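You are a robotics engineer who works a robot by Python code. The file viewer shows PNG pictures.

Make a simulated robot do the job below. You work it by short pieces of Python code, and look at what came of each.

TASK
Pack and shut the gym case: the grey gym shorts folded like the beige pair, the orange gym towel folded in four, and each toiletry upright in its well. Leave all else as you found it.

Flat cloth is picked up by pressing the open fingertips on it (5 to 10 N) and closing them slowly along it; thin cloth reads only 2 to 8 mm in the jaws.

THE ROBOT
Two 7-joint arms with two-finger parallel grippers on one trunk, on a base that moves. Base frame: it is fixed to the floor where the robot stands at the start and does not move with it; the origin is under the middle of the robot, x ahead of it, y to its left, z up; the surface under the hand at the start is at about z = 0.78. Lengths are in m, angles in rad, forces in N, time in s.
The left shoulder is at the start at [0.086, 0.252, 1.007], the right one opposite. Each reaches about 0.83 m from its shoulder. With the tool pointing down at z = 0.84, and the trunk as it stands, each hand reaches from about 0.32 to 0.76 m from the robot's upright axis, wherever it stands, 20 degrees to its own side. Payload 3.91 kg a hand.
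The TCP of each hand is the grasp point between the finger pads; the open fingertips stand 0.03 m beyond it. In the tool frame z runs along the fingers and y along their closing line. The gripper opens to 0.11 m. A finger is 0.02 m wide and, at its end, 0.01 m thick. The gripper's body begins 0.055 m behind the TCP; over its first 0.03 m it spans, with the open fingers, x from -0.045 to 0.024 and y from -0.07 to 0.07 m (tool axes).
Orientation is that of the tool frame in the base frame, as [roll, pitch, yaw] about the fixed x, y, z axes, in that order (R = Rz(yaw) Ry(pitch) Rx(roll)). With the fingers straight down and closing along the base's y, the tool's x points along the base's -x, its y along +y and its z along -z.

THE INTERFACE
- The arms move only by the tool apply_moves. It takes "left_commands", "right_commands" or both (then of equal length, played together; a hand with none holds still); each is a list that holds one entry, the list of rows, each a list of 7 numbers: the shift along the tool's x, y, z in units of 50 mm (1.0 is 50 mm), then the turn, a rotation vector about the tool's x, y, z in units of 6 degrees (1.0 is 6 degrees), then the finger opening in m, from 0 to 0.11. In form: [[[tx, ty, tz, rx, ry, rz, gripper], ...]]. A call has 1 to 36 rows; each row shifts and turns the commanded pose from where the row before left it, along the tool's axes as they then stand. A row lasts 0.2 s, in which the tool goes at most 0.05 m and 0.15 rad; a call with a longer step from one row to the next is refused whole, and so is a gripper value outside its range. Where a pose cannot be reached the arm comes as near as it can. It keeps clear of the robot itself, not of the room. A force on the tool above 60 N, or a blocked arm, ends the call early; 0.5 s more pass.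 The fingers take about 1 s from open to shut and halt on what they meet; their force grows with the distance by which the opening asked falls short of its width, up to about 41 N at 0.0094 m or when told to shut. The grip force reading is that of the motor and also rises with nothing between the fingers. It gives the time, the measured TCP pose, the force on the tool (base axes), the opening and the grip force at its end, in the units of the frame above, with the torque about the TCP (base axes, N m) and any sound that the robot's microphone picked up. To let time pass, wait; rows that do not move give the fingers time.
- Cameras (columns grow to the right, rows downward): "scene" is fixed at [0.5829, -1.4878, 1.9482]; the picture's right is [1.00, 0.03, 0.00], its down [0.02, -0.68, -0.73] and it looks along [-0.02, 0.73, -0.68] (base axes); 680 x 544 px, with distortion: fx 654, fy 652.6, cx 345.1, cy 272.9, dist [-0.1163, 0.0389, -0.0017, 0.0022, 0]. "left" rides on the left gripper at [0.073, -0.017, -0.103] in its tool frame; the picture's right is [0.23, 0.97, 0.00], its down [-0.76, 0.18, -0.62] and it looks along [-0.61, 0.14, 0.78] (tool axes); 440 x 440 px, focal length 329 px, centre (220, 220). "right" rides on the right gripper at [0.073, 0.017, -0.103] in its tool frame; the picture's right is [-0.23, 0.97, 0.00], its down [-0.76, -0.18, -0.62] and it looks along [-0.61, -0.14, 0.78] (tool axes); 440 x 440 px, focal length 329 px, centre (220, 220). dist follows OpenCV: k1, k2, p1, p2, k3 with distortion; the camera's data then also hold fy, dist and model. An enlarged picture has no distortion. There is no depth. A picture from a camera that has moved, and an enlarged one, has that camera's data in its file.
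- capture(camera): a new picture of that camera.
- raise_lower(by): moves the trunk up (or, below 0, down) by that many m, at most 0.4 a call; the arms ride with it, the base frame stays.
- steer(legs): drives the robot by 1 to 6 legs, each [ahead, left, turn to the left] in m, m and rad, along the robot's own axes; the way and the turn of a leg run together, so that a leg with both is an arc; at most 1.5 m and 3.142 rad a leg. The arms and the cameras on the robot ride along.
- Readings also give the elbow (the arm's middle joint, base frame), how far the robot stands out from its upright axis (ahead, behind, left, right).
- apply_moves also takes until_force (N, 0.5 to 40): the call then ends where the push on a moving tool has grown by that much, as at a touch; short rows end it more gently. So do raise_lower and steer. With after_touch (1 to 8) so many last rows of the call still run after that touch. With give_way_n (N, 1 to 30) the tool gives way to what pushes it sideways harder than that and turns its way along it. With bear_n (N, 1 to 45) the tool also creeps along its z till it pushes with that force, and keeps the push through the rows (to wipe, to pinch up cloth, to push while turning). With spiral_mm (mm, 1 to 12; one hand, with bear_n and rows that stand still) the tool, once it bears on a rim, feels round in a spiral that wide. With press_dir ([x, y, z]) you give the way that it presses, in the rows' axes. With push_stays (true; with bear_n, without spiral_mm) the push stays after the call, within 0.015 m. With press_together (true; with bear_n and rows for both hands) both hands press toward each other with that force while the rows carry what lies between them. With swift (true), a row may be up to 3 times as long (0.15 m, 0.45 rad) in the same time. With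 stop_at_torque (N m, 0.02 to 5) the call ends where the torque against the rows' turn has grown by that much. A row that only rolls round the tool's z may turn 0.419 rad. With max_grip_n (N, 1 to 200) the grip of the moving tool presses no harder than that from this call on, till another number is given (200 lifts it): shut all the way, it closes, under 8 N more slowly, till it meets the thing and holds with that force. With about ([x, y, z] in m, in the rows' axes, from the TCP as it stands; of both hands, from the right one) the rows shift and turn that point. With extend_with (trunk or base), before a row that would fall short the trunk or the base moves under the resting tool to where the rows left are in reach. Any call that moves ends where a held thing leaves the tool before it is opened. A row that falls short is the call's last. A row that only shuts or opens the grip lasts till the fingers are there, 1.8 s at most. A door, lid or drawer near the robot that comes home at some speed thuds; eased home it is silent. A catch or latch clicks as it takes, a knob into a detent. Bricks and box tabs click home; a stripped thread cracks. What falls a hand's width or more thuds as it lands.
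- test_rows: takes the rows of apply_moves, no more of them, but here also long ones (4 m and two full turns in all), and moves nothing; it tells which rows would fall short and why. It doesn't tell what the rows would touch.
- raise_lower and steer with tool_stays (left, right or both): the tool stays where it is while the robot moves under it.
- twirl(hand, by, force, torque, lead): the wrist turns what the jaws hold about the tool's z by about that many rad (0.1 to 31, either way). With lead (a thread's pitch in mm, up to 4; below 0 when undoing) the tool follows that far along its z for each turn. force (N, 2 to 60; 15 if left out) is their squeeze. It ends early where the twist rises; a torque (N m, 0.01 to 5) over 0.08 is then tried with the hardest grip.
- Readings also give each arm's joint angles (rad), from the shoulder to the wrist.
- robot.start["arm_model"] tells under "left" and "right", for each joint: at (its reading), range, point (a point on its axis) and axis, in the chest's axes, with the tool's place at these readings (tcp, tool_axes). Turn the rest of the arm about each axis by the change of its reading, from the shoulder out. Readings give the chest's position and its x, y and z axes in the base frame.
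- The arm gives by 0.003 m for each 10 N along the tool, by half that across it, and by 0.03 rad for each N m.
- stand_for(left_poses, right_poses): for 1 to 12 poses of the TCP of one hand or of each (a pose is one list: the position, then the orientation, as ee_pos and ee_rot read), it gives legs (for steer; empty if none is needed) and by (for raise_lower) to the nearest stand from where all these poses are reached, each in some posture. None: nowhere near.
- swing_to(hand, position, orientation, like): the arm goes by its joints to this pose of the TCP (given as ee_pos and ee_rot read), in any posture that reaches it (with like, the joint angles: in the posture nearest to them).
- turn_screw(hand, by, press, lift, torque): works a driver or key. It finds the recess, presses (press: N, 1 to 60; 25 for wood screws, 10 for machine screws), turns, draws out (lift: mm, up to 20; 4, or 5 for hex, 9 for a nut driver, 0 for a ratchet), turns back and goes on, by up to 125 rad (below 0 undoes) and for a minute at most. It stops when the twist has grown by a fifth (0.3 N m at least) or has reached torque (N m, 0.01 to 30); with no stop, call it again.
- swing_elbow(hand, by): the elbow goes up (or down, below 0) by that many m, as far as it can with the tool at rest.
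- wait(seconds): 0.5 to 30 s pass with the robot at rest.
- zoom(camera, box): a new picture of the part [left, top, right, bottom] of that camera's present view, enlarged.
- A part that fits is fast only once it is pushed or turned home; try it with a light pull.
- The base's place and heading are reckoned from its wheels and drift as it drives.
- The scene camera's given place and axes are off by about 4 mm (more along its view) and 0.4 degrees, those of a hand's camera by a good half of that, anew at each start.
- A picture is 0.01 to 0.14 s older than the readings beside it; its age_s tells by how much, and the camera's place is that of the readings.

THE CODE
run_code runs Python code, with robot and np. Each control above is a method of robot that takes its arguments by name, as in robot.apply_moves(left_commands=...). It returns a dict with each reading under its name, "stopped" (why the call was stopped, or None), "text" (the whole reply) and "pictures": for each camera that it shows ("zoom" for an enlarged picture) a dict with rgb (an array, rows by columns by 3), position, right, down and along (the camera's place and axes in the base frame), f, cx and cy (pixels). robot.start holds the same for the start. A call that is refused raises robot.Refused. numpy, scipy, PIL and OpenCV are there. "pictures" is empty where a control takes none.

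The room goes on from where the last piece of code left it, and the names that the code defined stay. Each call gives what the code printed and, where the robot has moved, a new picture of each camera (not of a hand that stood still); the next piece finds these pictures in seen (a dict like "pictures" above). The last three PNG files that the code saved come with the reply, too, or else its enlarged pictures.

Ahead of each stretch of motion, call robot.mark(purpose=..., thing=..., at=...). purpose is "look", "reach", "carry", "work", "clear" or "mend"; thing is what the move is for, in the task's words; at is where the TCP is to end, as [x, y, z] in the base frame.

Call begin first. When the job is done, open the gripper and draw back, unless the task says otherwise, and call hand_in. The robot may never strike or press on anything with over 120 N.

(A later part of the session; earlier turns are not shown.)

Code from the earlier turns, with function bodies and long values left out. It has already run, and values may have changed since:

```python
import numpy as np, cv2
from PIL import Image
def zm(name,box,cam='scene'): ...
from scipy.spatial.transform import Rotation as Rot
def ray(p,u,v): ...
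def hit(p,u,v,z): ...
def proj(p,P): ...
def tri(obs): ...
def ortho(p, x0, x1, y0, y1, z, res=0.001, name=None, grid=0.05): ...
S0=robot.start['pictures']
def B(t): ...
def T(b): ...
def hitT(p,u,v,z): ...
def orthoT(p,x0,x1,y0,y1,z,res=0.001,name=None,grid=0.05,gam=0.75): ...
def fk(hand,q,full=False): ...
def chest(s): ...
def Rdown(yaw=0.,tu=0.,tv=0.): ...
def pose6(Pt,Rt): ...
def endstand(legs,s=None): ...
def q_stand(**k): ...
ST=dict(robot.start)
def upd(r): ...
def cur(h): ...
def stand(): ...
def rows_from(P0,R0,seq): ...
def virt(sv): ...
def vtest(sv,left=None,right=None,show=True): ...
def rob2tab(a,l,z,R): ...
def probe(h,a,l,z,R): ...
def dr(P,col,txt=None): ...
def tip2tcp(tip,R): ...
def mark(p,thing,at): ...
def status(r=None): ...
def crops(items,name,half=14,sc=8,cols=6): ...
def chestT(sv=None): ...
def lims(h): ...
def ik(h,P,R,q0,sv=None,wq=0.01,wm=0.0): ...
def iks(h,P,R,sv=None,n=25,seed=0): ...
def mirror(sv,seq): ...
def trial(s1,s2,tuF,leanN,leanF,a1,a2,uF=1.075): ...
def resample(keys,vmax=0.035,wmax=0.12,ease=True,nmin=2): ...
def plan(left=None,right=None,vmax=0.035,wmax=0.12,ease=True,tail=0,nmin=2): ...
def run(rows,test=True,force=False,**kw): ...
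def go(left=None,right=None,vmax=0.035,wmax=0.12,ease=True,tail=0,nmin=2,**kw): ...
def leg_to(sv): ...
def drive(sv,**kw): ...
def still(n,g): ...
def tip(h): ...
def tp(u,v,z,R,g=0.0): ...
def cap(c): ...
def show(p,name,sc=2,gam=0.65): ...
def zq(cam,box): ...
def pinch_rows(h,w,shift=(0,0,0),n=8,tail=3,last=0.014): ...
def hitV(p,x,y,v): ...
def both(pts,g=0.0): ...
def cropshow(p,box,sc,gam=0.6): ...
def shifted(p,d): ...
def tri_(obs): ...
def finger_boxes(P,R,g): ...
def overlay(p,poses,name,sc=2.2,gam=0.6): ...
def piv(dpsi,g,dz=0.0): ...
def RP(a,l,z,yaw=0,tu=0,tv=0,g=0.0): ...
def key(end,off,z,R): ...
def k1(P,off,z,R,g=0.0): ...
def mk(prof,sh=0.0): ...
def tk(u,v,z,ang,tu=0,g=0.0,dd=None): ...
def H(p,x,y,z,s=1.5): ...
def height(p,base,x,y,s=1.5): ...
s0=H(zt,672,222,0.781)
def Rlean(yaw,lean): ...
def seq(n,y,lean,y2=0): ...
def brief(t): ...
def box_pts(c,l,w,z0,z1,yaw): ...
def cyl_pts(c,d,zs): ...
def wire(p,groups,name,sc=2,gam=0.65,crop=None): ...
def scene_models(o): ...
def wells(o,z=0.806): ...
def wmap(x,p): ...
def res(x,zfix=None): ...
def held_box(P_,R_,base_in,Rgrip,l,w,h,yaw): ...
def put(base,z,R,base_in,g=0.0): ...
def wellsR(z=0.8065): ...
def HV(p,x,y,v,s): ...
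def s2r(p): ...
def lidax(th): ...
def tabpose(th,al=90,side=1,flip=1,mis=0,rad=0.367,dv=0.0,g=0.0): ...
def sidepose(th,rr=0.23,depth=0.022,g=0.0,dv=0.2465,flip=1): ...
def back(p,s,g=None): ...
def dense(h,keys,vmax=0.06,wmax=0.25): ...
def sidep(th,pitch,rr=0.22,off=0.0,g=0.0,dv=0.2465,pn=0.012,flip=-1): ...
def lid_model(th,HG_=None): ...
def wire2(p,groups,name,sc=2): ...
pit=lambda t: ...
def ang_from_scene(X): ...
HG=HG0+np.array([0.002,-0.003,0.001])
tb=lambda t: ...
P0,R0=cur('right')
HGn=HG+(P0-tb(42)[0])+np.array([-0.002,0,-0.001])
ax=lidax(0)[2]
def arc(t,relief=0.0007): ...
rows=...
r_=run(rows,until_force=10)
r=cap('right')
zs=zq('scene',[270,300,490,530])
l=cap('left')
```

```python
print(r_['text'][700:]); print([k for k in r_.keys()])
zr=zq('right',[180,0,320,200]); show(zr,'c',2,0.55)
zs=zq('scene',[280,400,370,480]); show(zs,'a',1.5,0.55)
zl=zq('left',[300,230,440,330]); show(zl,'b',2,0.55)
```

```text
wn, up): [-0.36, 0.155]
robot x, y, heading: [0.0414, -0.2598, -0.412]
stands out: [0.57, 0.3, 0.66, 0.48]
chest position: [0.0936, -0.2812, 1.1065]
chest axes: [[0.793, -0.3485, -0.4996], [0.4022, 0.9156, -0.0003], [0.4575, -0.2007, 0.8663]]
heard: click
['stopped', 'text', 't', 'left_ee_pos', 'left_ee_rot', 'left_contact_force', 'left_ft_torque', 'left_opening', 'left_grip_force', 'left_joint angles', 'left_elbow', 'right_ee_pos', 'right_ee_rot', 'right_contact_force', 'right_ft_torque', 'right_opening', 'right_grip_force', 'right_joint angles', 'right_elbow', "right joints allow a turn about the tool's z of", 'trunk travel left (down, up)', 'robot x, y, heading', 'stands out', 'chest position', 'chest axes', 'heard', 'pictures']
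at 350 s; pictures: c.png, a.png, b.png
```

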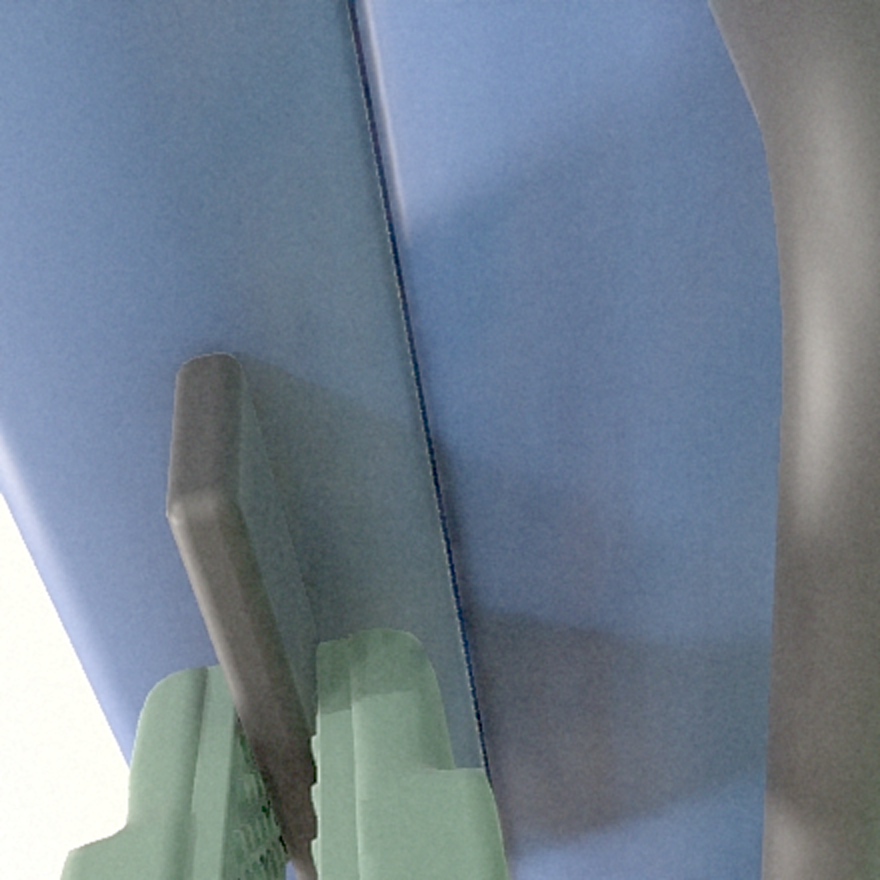

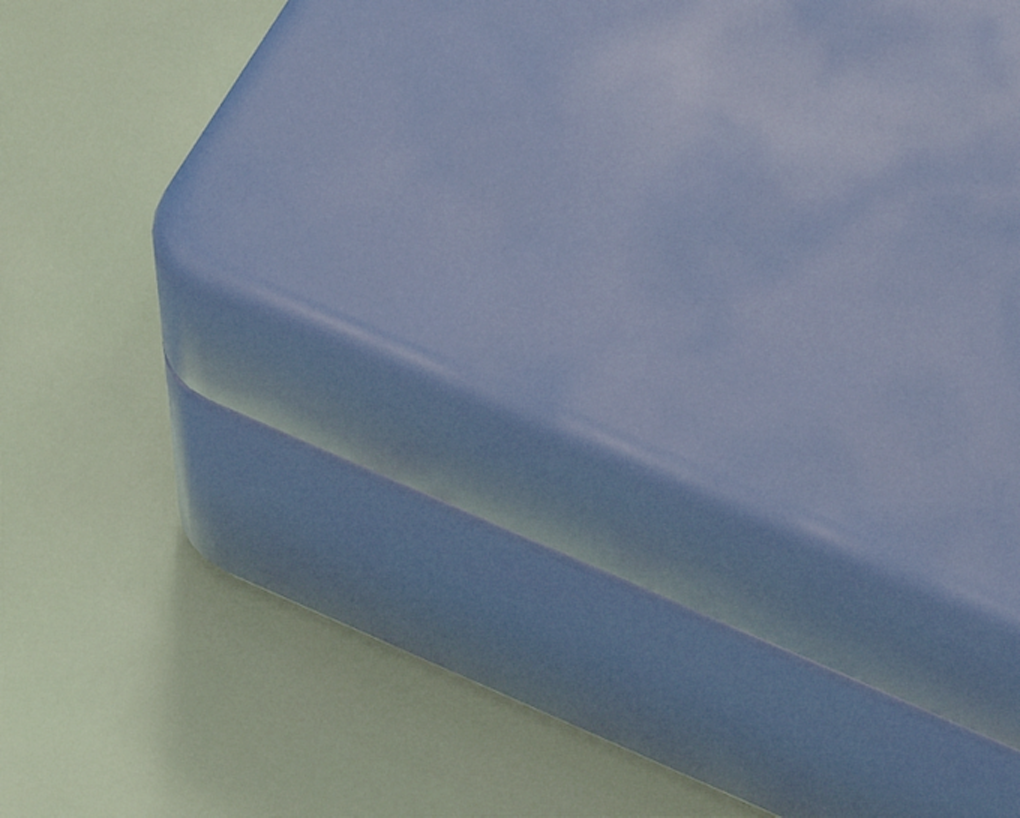

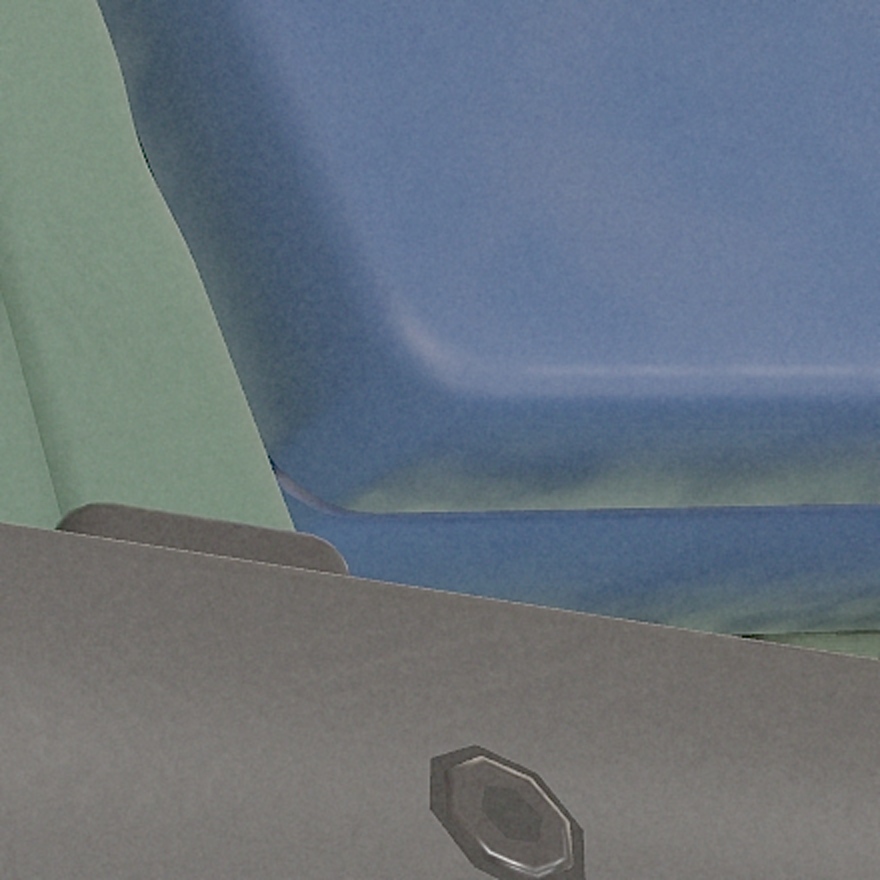

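```python
P,R=cur('right')
Rup=Rot.from_rotvec(ax*np.radians(28)).as_matrix()@R
keys=[(P-0.03*R[:,2]+[0,0,0.003],R,0.032),(P-0.055*R[:,2]+[0,-0.01,0.04],Rot.from_rotvec(ax*np.radians(8)).as_matrix()@R,0.045),(np.array([0.61,-0.36,0.99]),Rup,0.06)]
print(brief(vtest(None,right=keys,show=False)['text']))
mark('clear','lid of the gym case',[0.61,-0.36,0.99])
r_=run({'right':still(1,0.03)},test=False); print(r_.get('heard'))
r_=go(right=keys,vmax=0.03); status(r_); print(r_.get('heard'))
zs=zq('scene',[270,255,550,535]); show(zs,'a',1.5); r=cap('right'); show(r,'c',2)
S=cap('scene'); s0=(S0['scene'] if 'scene' in S0 else S0['pictures']['scene'])
Image.fromarray(np.hstack([s0['rgb'],S['rgb']])).save('b.png')
```

```text
right row 3  joint 4 at its end (1 is  0.044
None
TEST: right hand would fall short: row 6, 7, 8 (row 6: joint 4 at its end (1 is at the shoulder); short by 0.011 m and 0.035 rad; the last pose is in reach with the trunk moved by 0.05 m; with extend_with the robot looks for a place from which the rows are in reach)
Traceback (most recent call last):
  File "code142", line 7, in <module>
    r_=go(right=keys,vmax=0.03); status(r_); print(r_.get('heard'))
  File "code16", line 44, in go
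    def go(left=None,right=None,vmax=0.035,wmax=0.12,ease=True,tail=0,nmin=2,**kw): return run(plan(left,right,vmax,wmax,ease,tail,nmin),**kw)
                                                                                           ~~~^^^^^^^^^^^^^^^^^^^^^^^^^^^^^^^^^^^^^^^^^^^^^^^^
  File "code16", line 39, in run
    if not force: raise RuntimeError('would fall short')
                  ^^^^^^^^^^^^^^^^^^^^^^^^^^^^^^^^^^^^^^
RuntimeError: would fall short
at 352 s; pictures: scene, right
```

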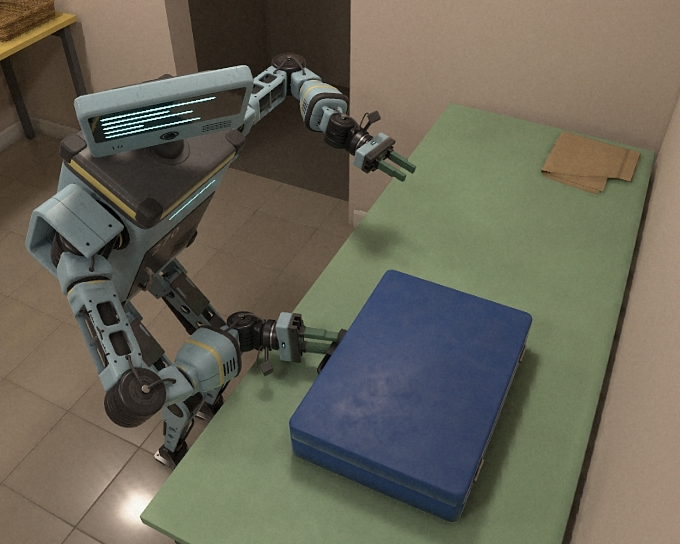

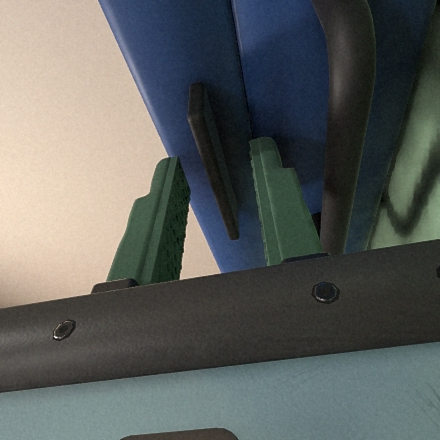

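```python
P,R=cur('right'); Q=lambda a:Rot.from_rotvec(ax*np.radians(a)).as_matrix()@R
best=None
for end,a in [((0.62,-0.29,0.98),65),((0.63,-0.28,0.97),70),((0.63,-0.27,0.96),75)]:
    keys=[(P-0.03*R[:,2]+[0,0,0.003],R,0.032),(P-0.045*R[:,2]+[0,0,0.04],Q(22),0.045),(np.array(end),Q(a),0.06)]
    rows=plan(right=keys,vmax=0.03,wmax=0.12); t=robot.test_rows(right_commands=[rows['right']])['text']; print(end,a,brief(t))
    if 'every row' in t: best=(end,rows); break
assert best
mark('clear','lid of the gym case',list(best[0]))
r_=run(best[1]); status(r_); print(r_.get('heard'))
zs=zq('scene',[270,255,550,535]); show(zs,'a',1.5); r=cap('right'); show(r,'c',2)
S=cap('scene'); s0=(S0['scene'] if 'scene' in S0 else S0['pictures']['scene'])
Image.fromarray(np.hstack([s0['rgb'],S['rgb']])).save('b.png')
```

```text
(0.62, -0.29, 0.98) 65 OK
stopped: None
left P [0.6522 0.1655 1.0425] z [ 0.9661 -0.1482 -0.2112] y [-0.1522 -0.9883 -0.0029] open 0.0348 gf 0.1 F [-1.0462  0.6288 -1.7   ] elb [0.2143 0.3668 1.109 ] q [1.646, 1.672, -1.199, 2.365, 0.248, -0.553, -1.761]
right P [ 0.6221 -0.2906  0.9762] z [ 0.4271  0.2774 -0.8606] y [-0.8916 -0.0294 -0.452 ] open 0.0603 gf 0.2 F [-0.7815 -0.4574  0.5   ] elb [ 0.5055 -0.6386  1.0589] q [1.93, 0.618, -1.244, 2.185, 1.157, -1.522, -0.162]
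stand [ 0.1435 -0.2205  0.3941] t 354.7 trunk [-0.361, 0.154]
None
at 355 s; pictures: scene, right, a.png, c.png, b.png
```

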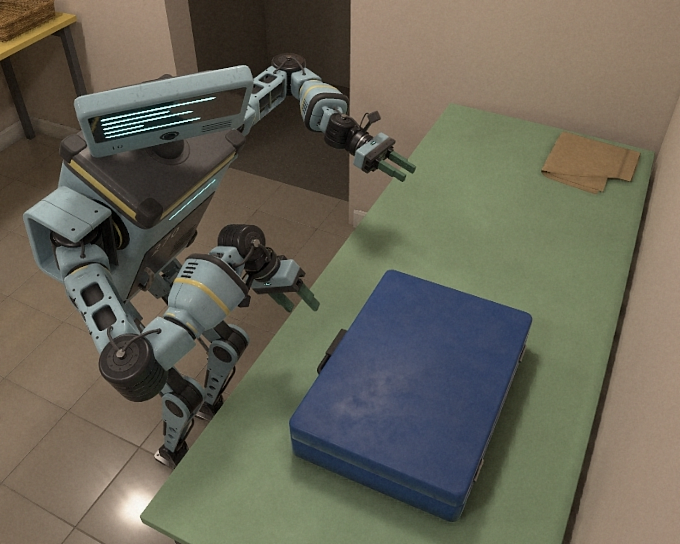

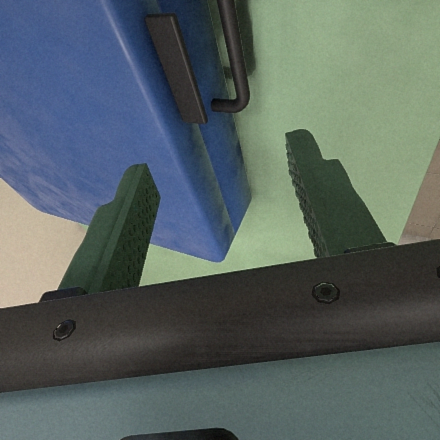

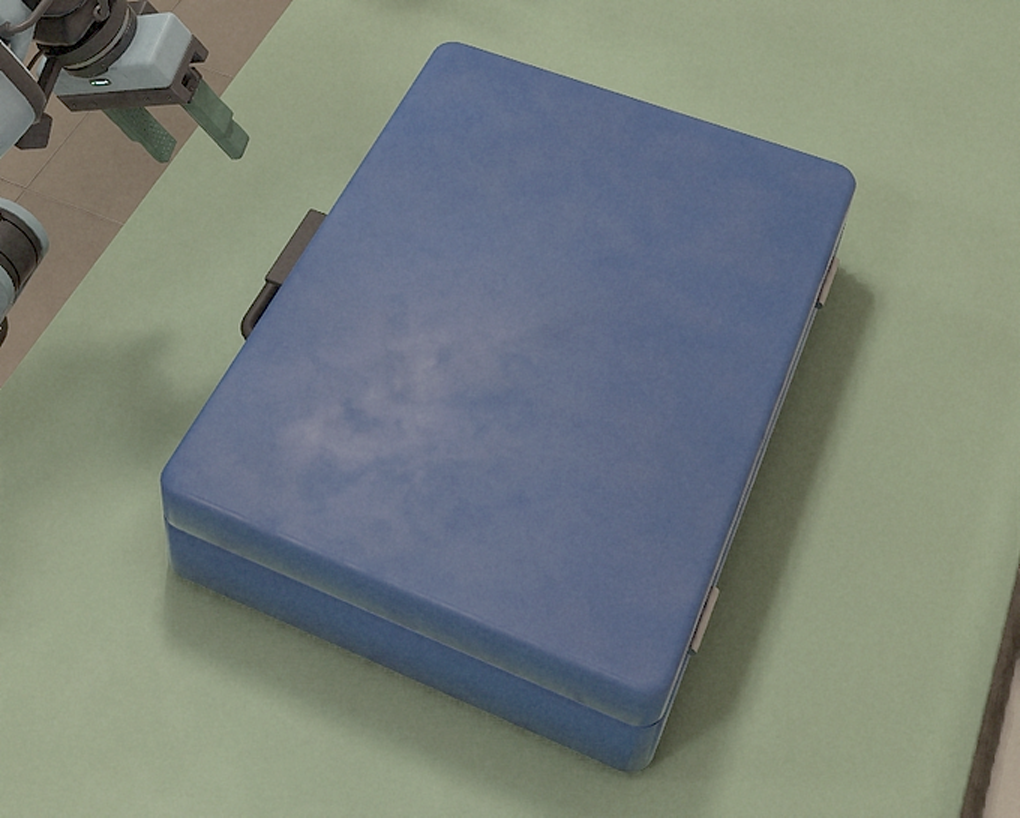

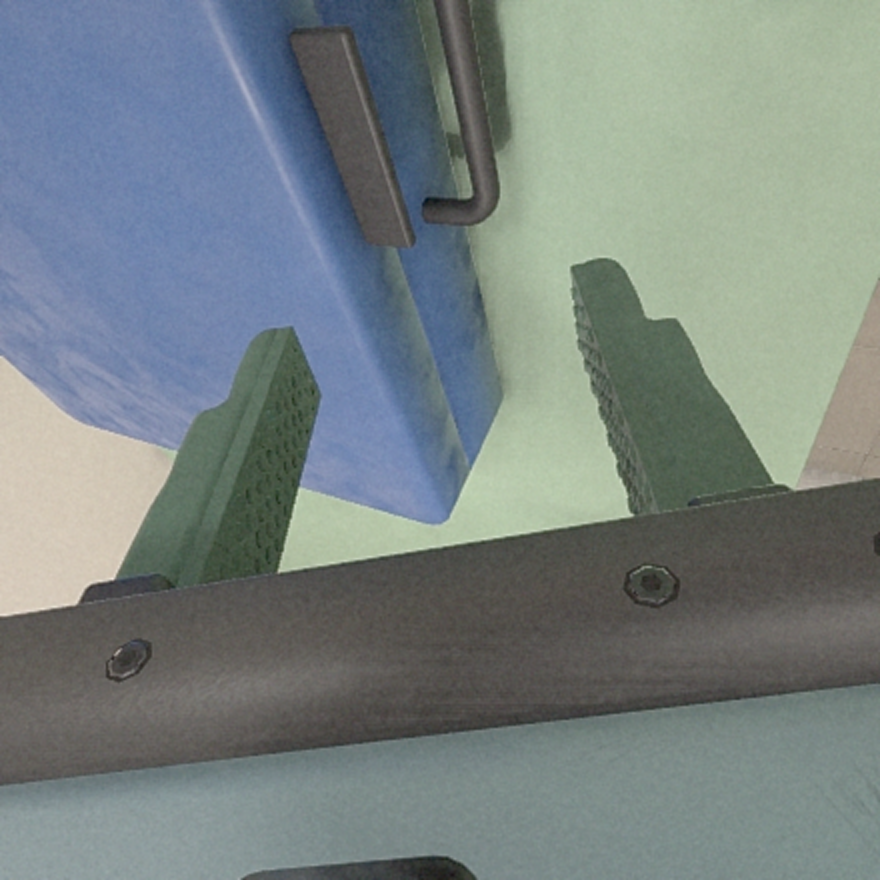

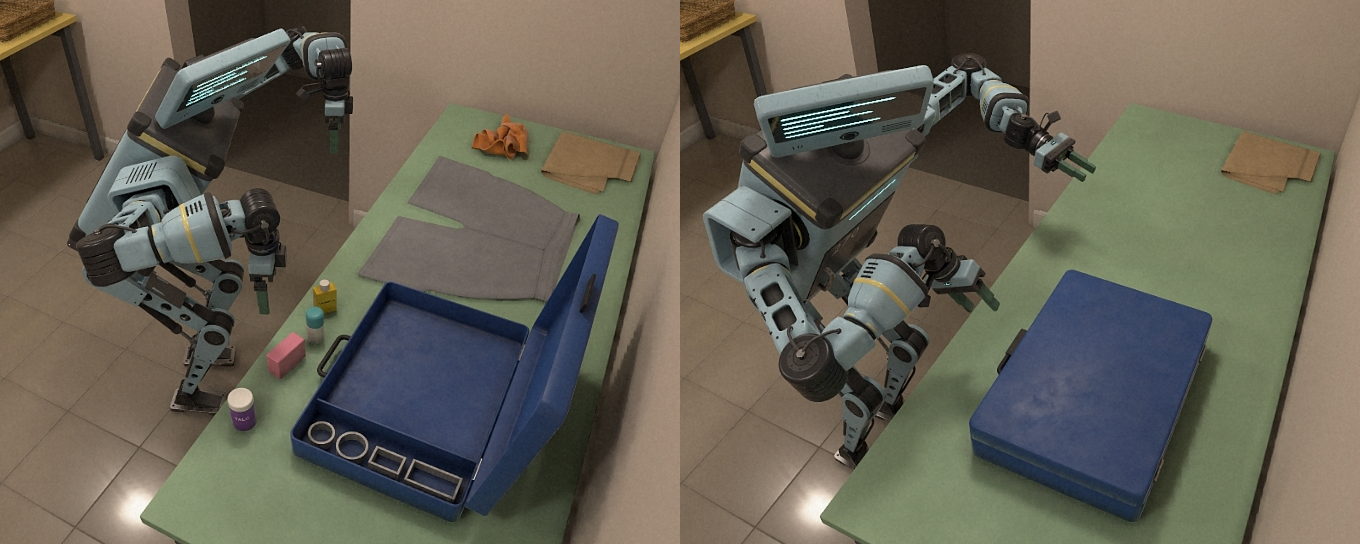

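Request:
hand_in()

```text
Handed in.
```

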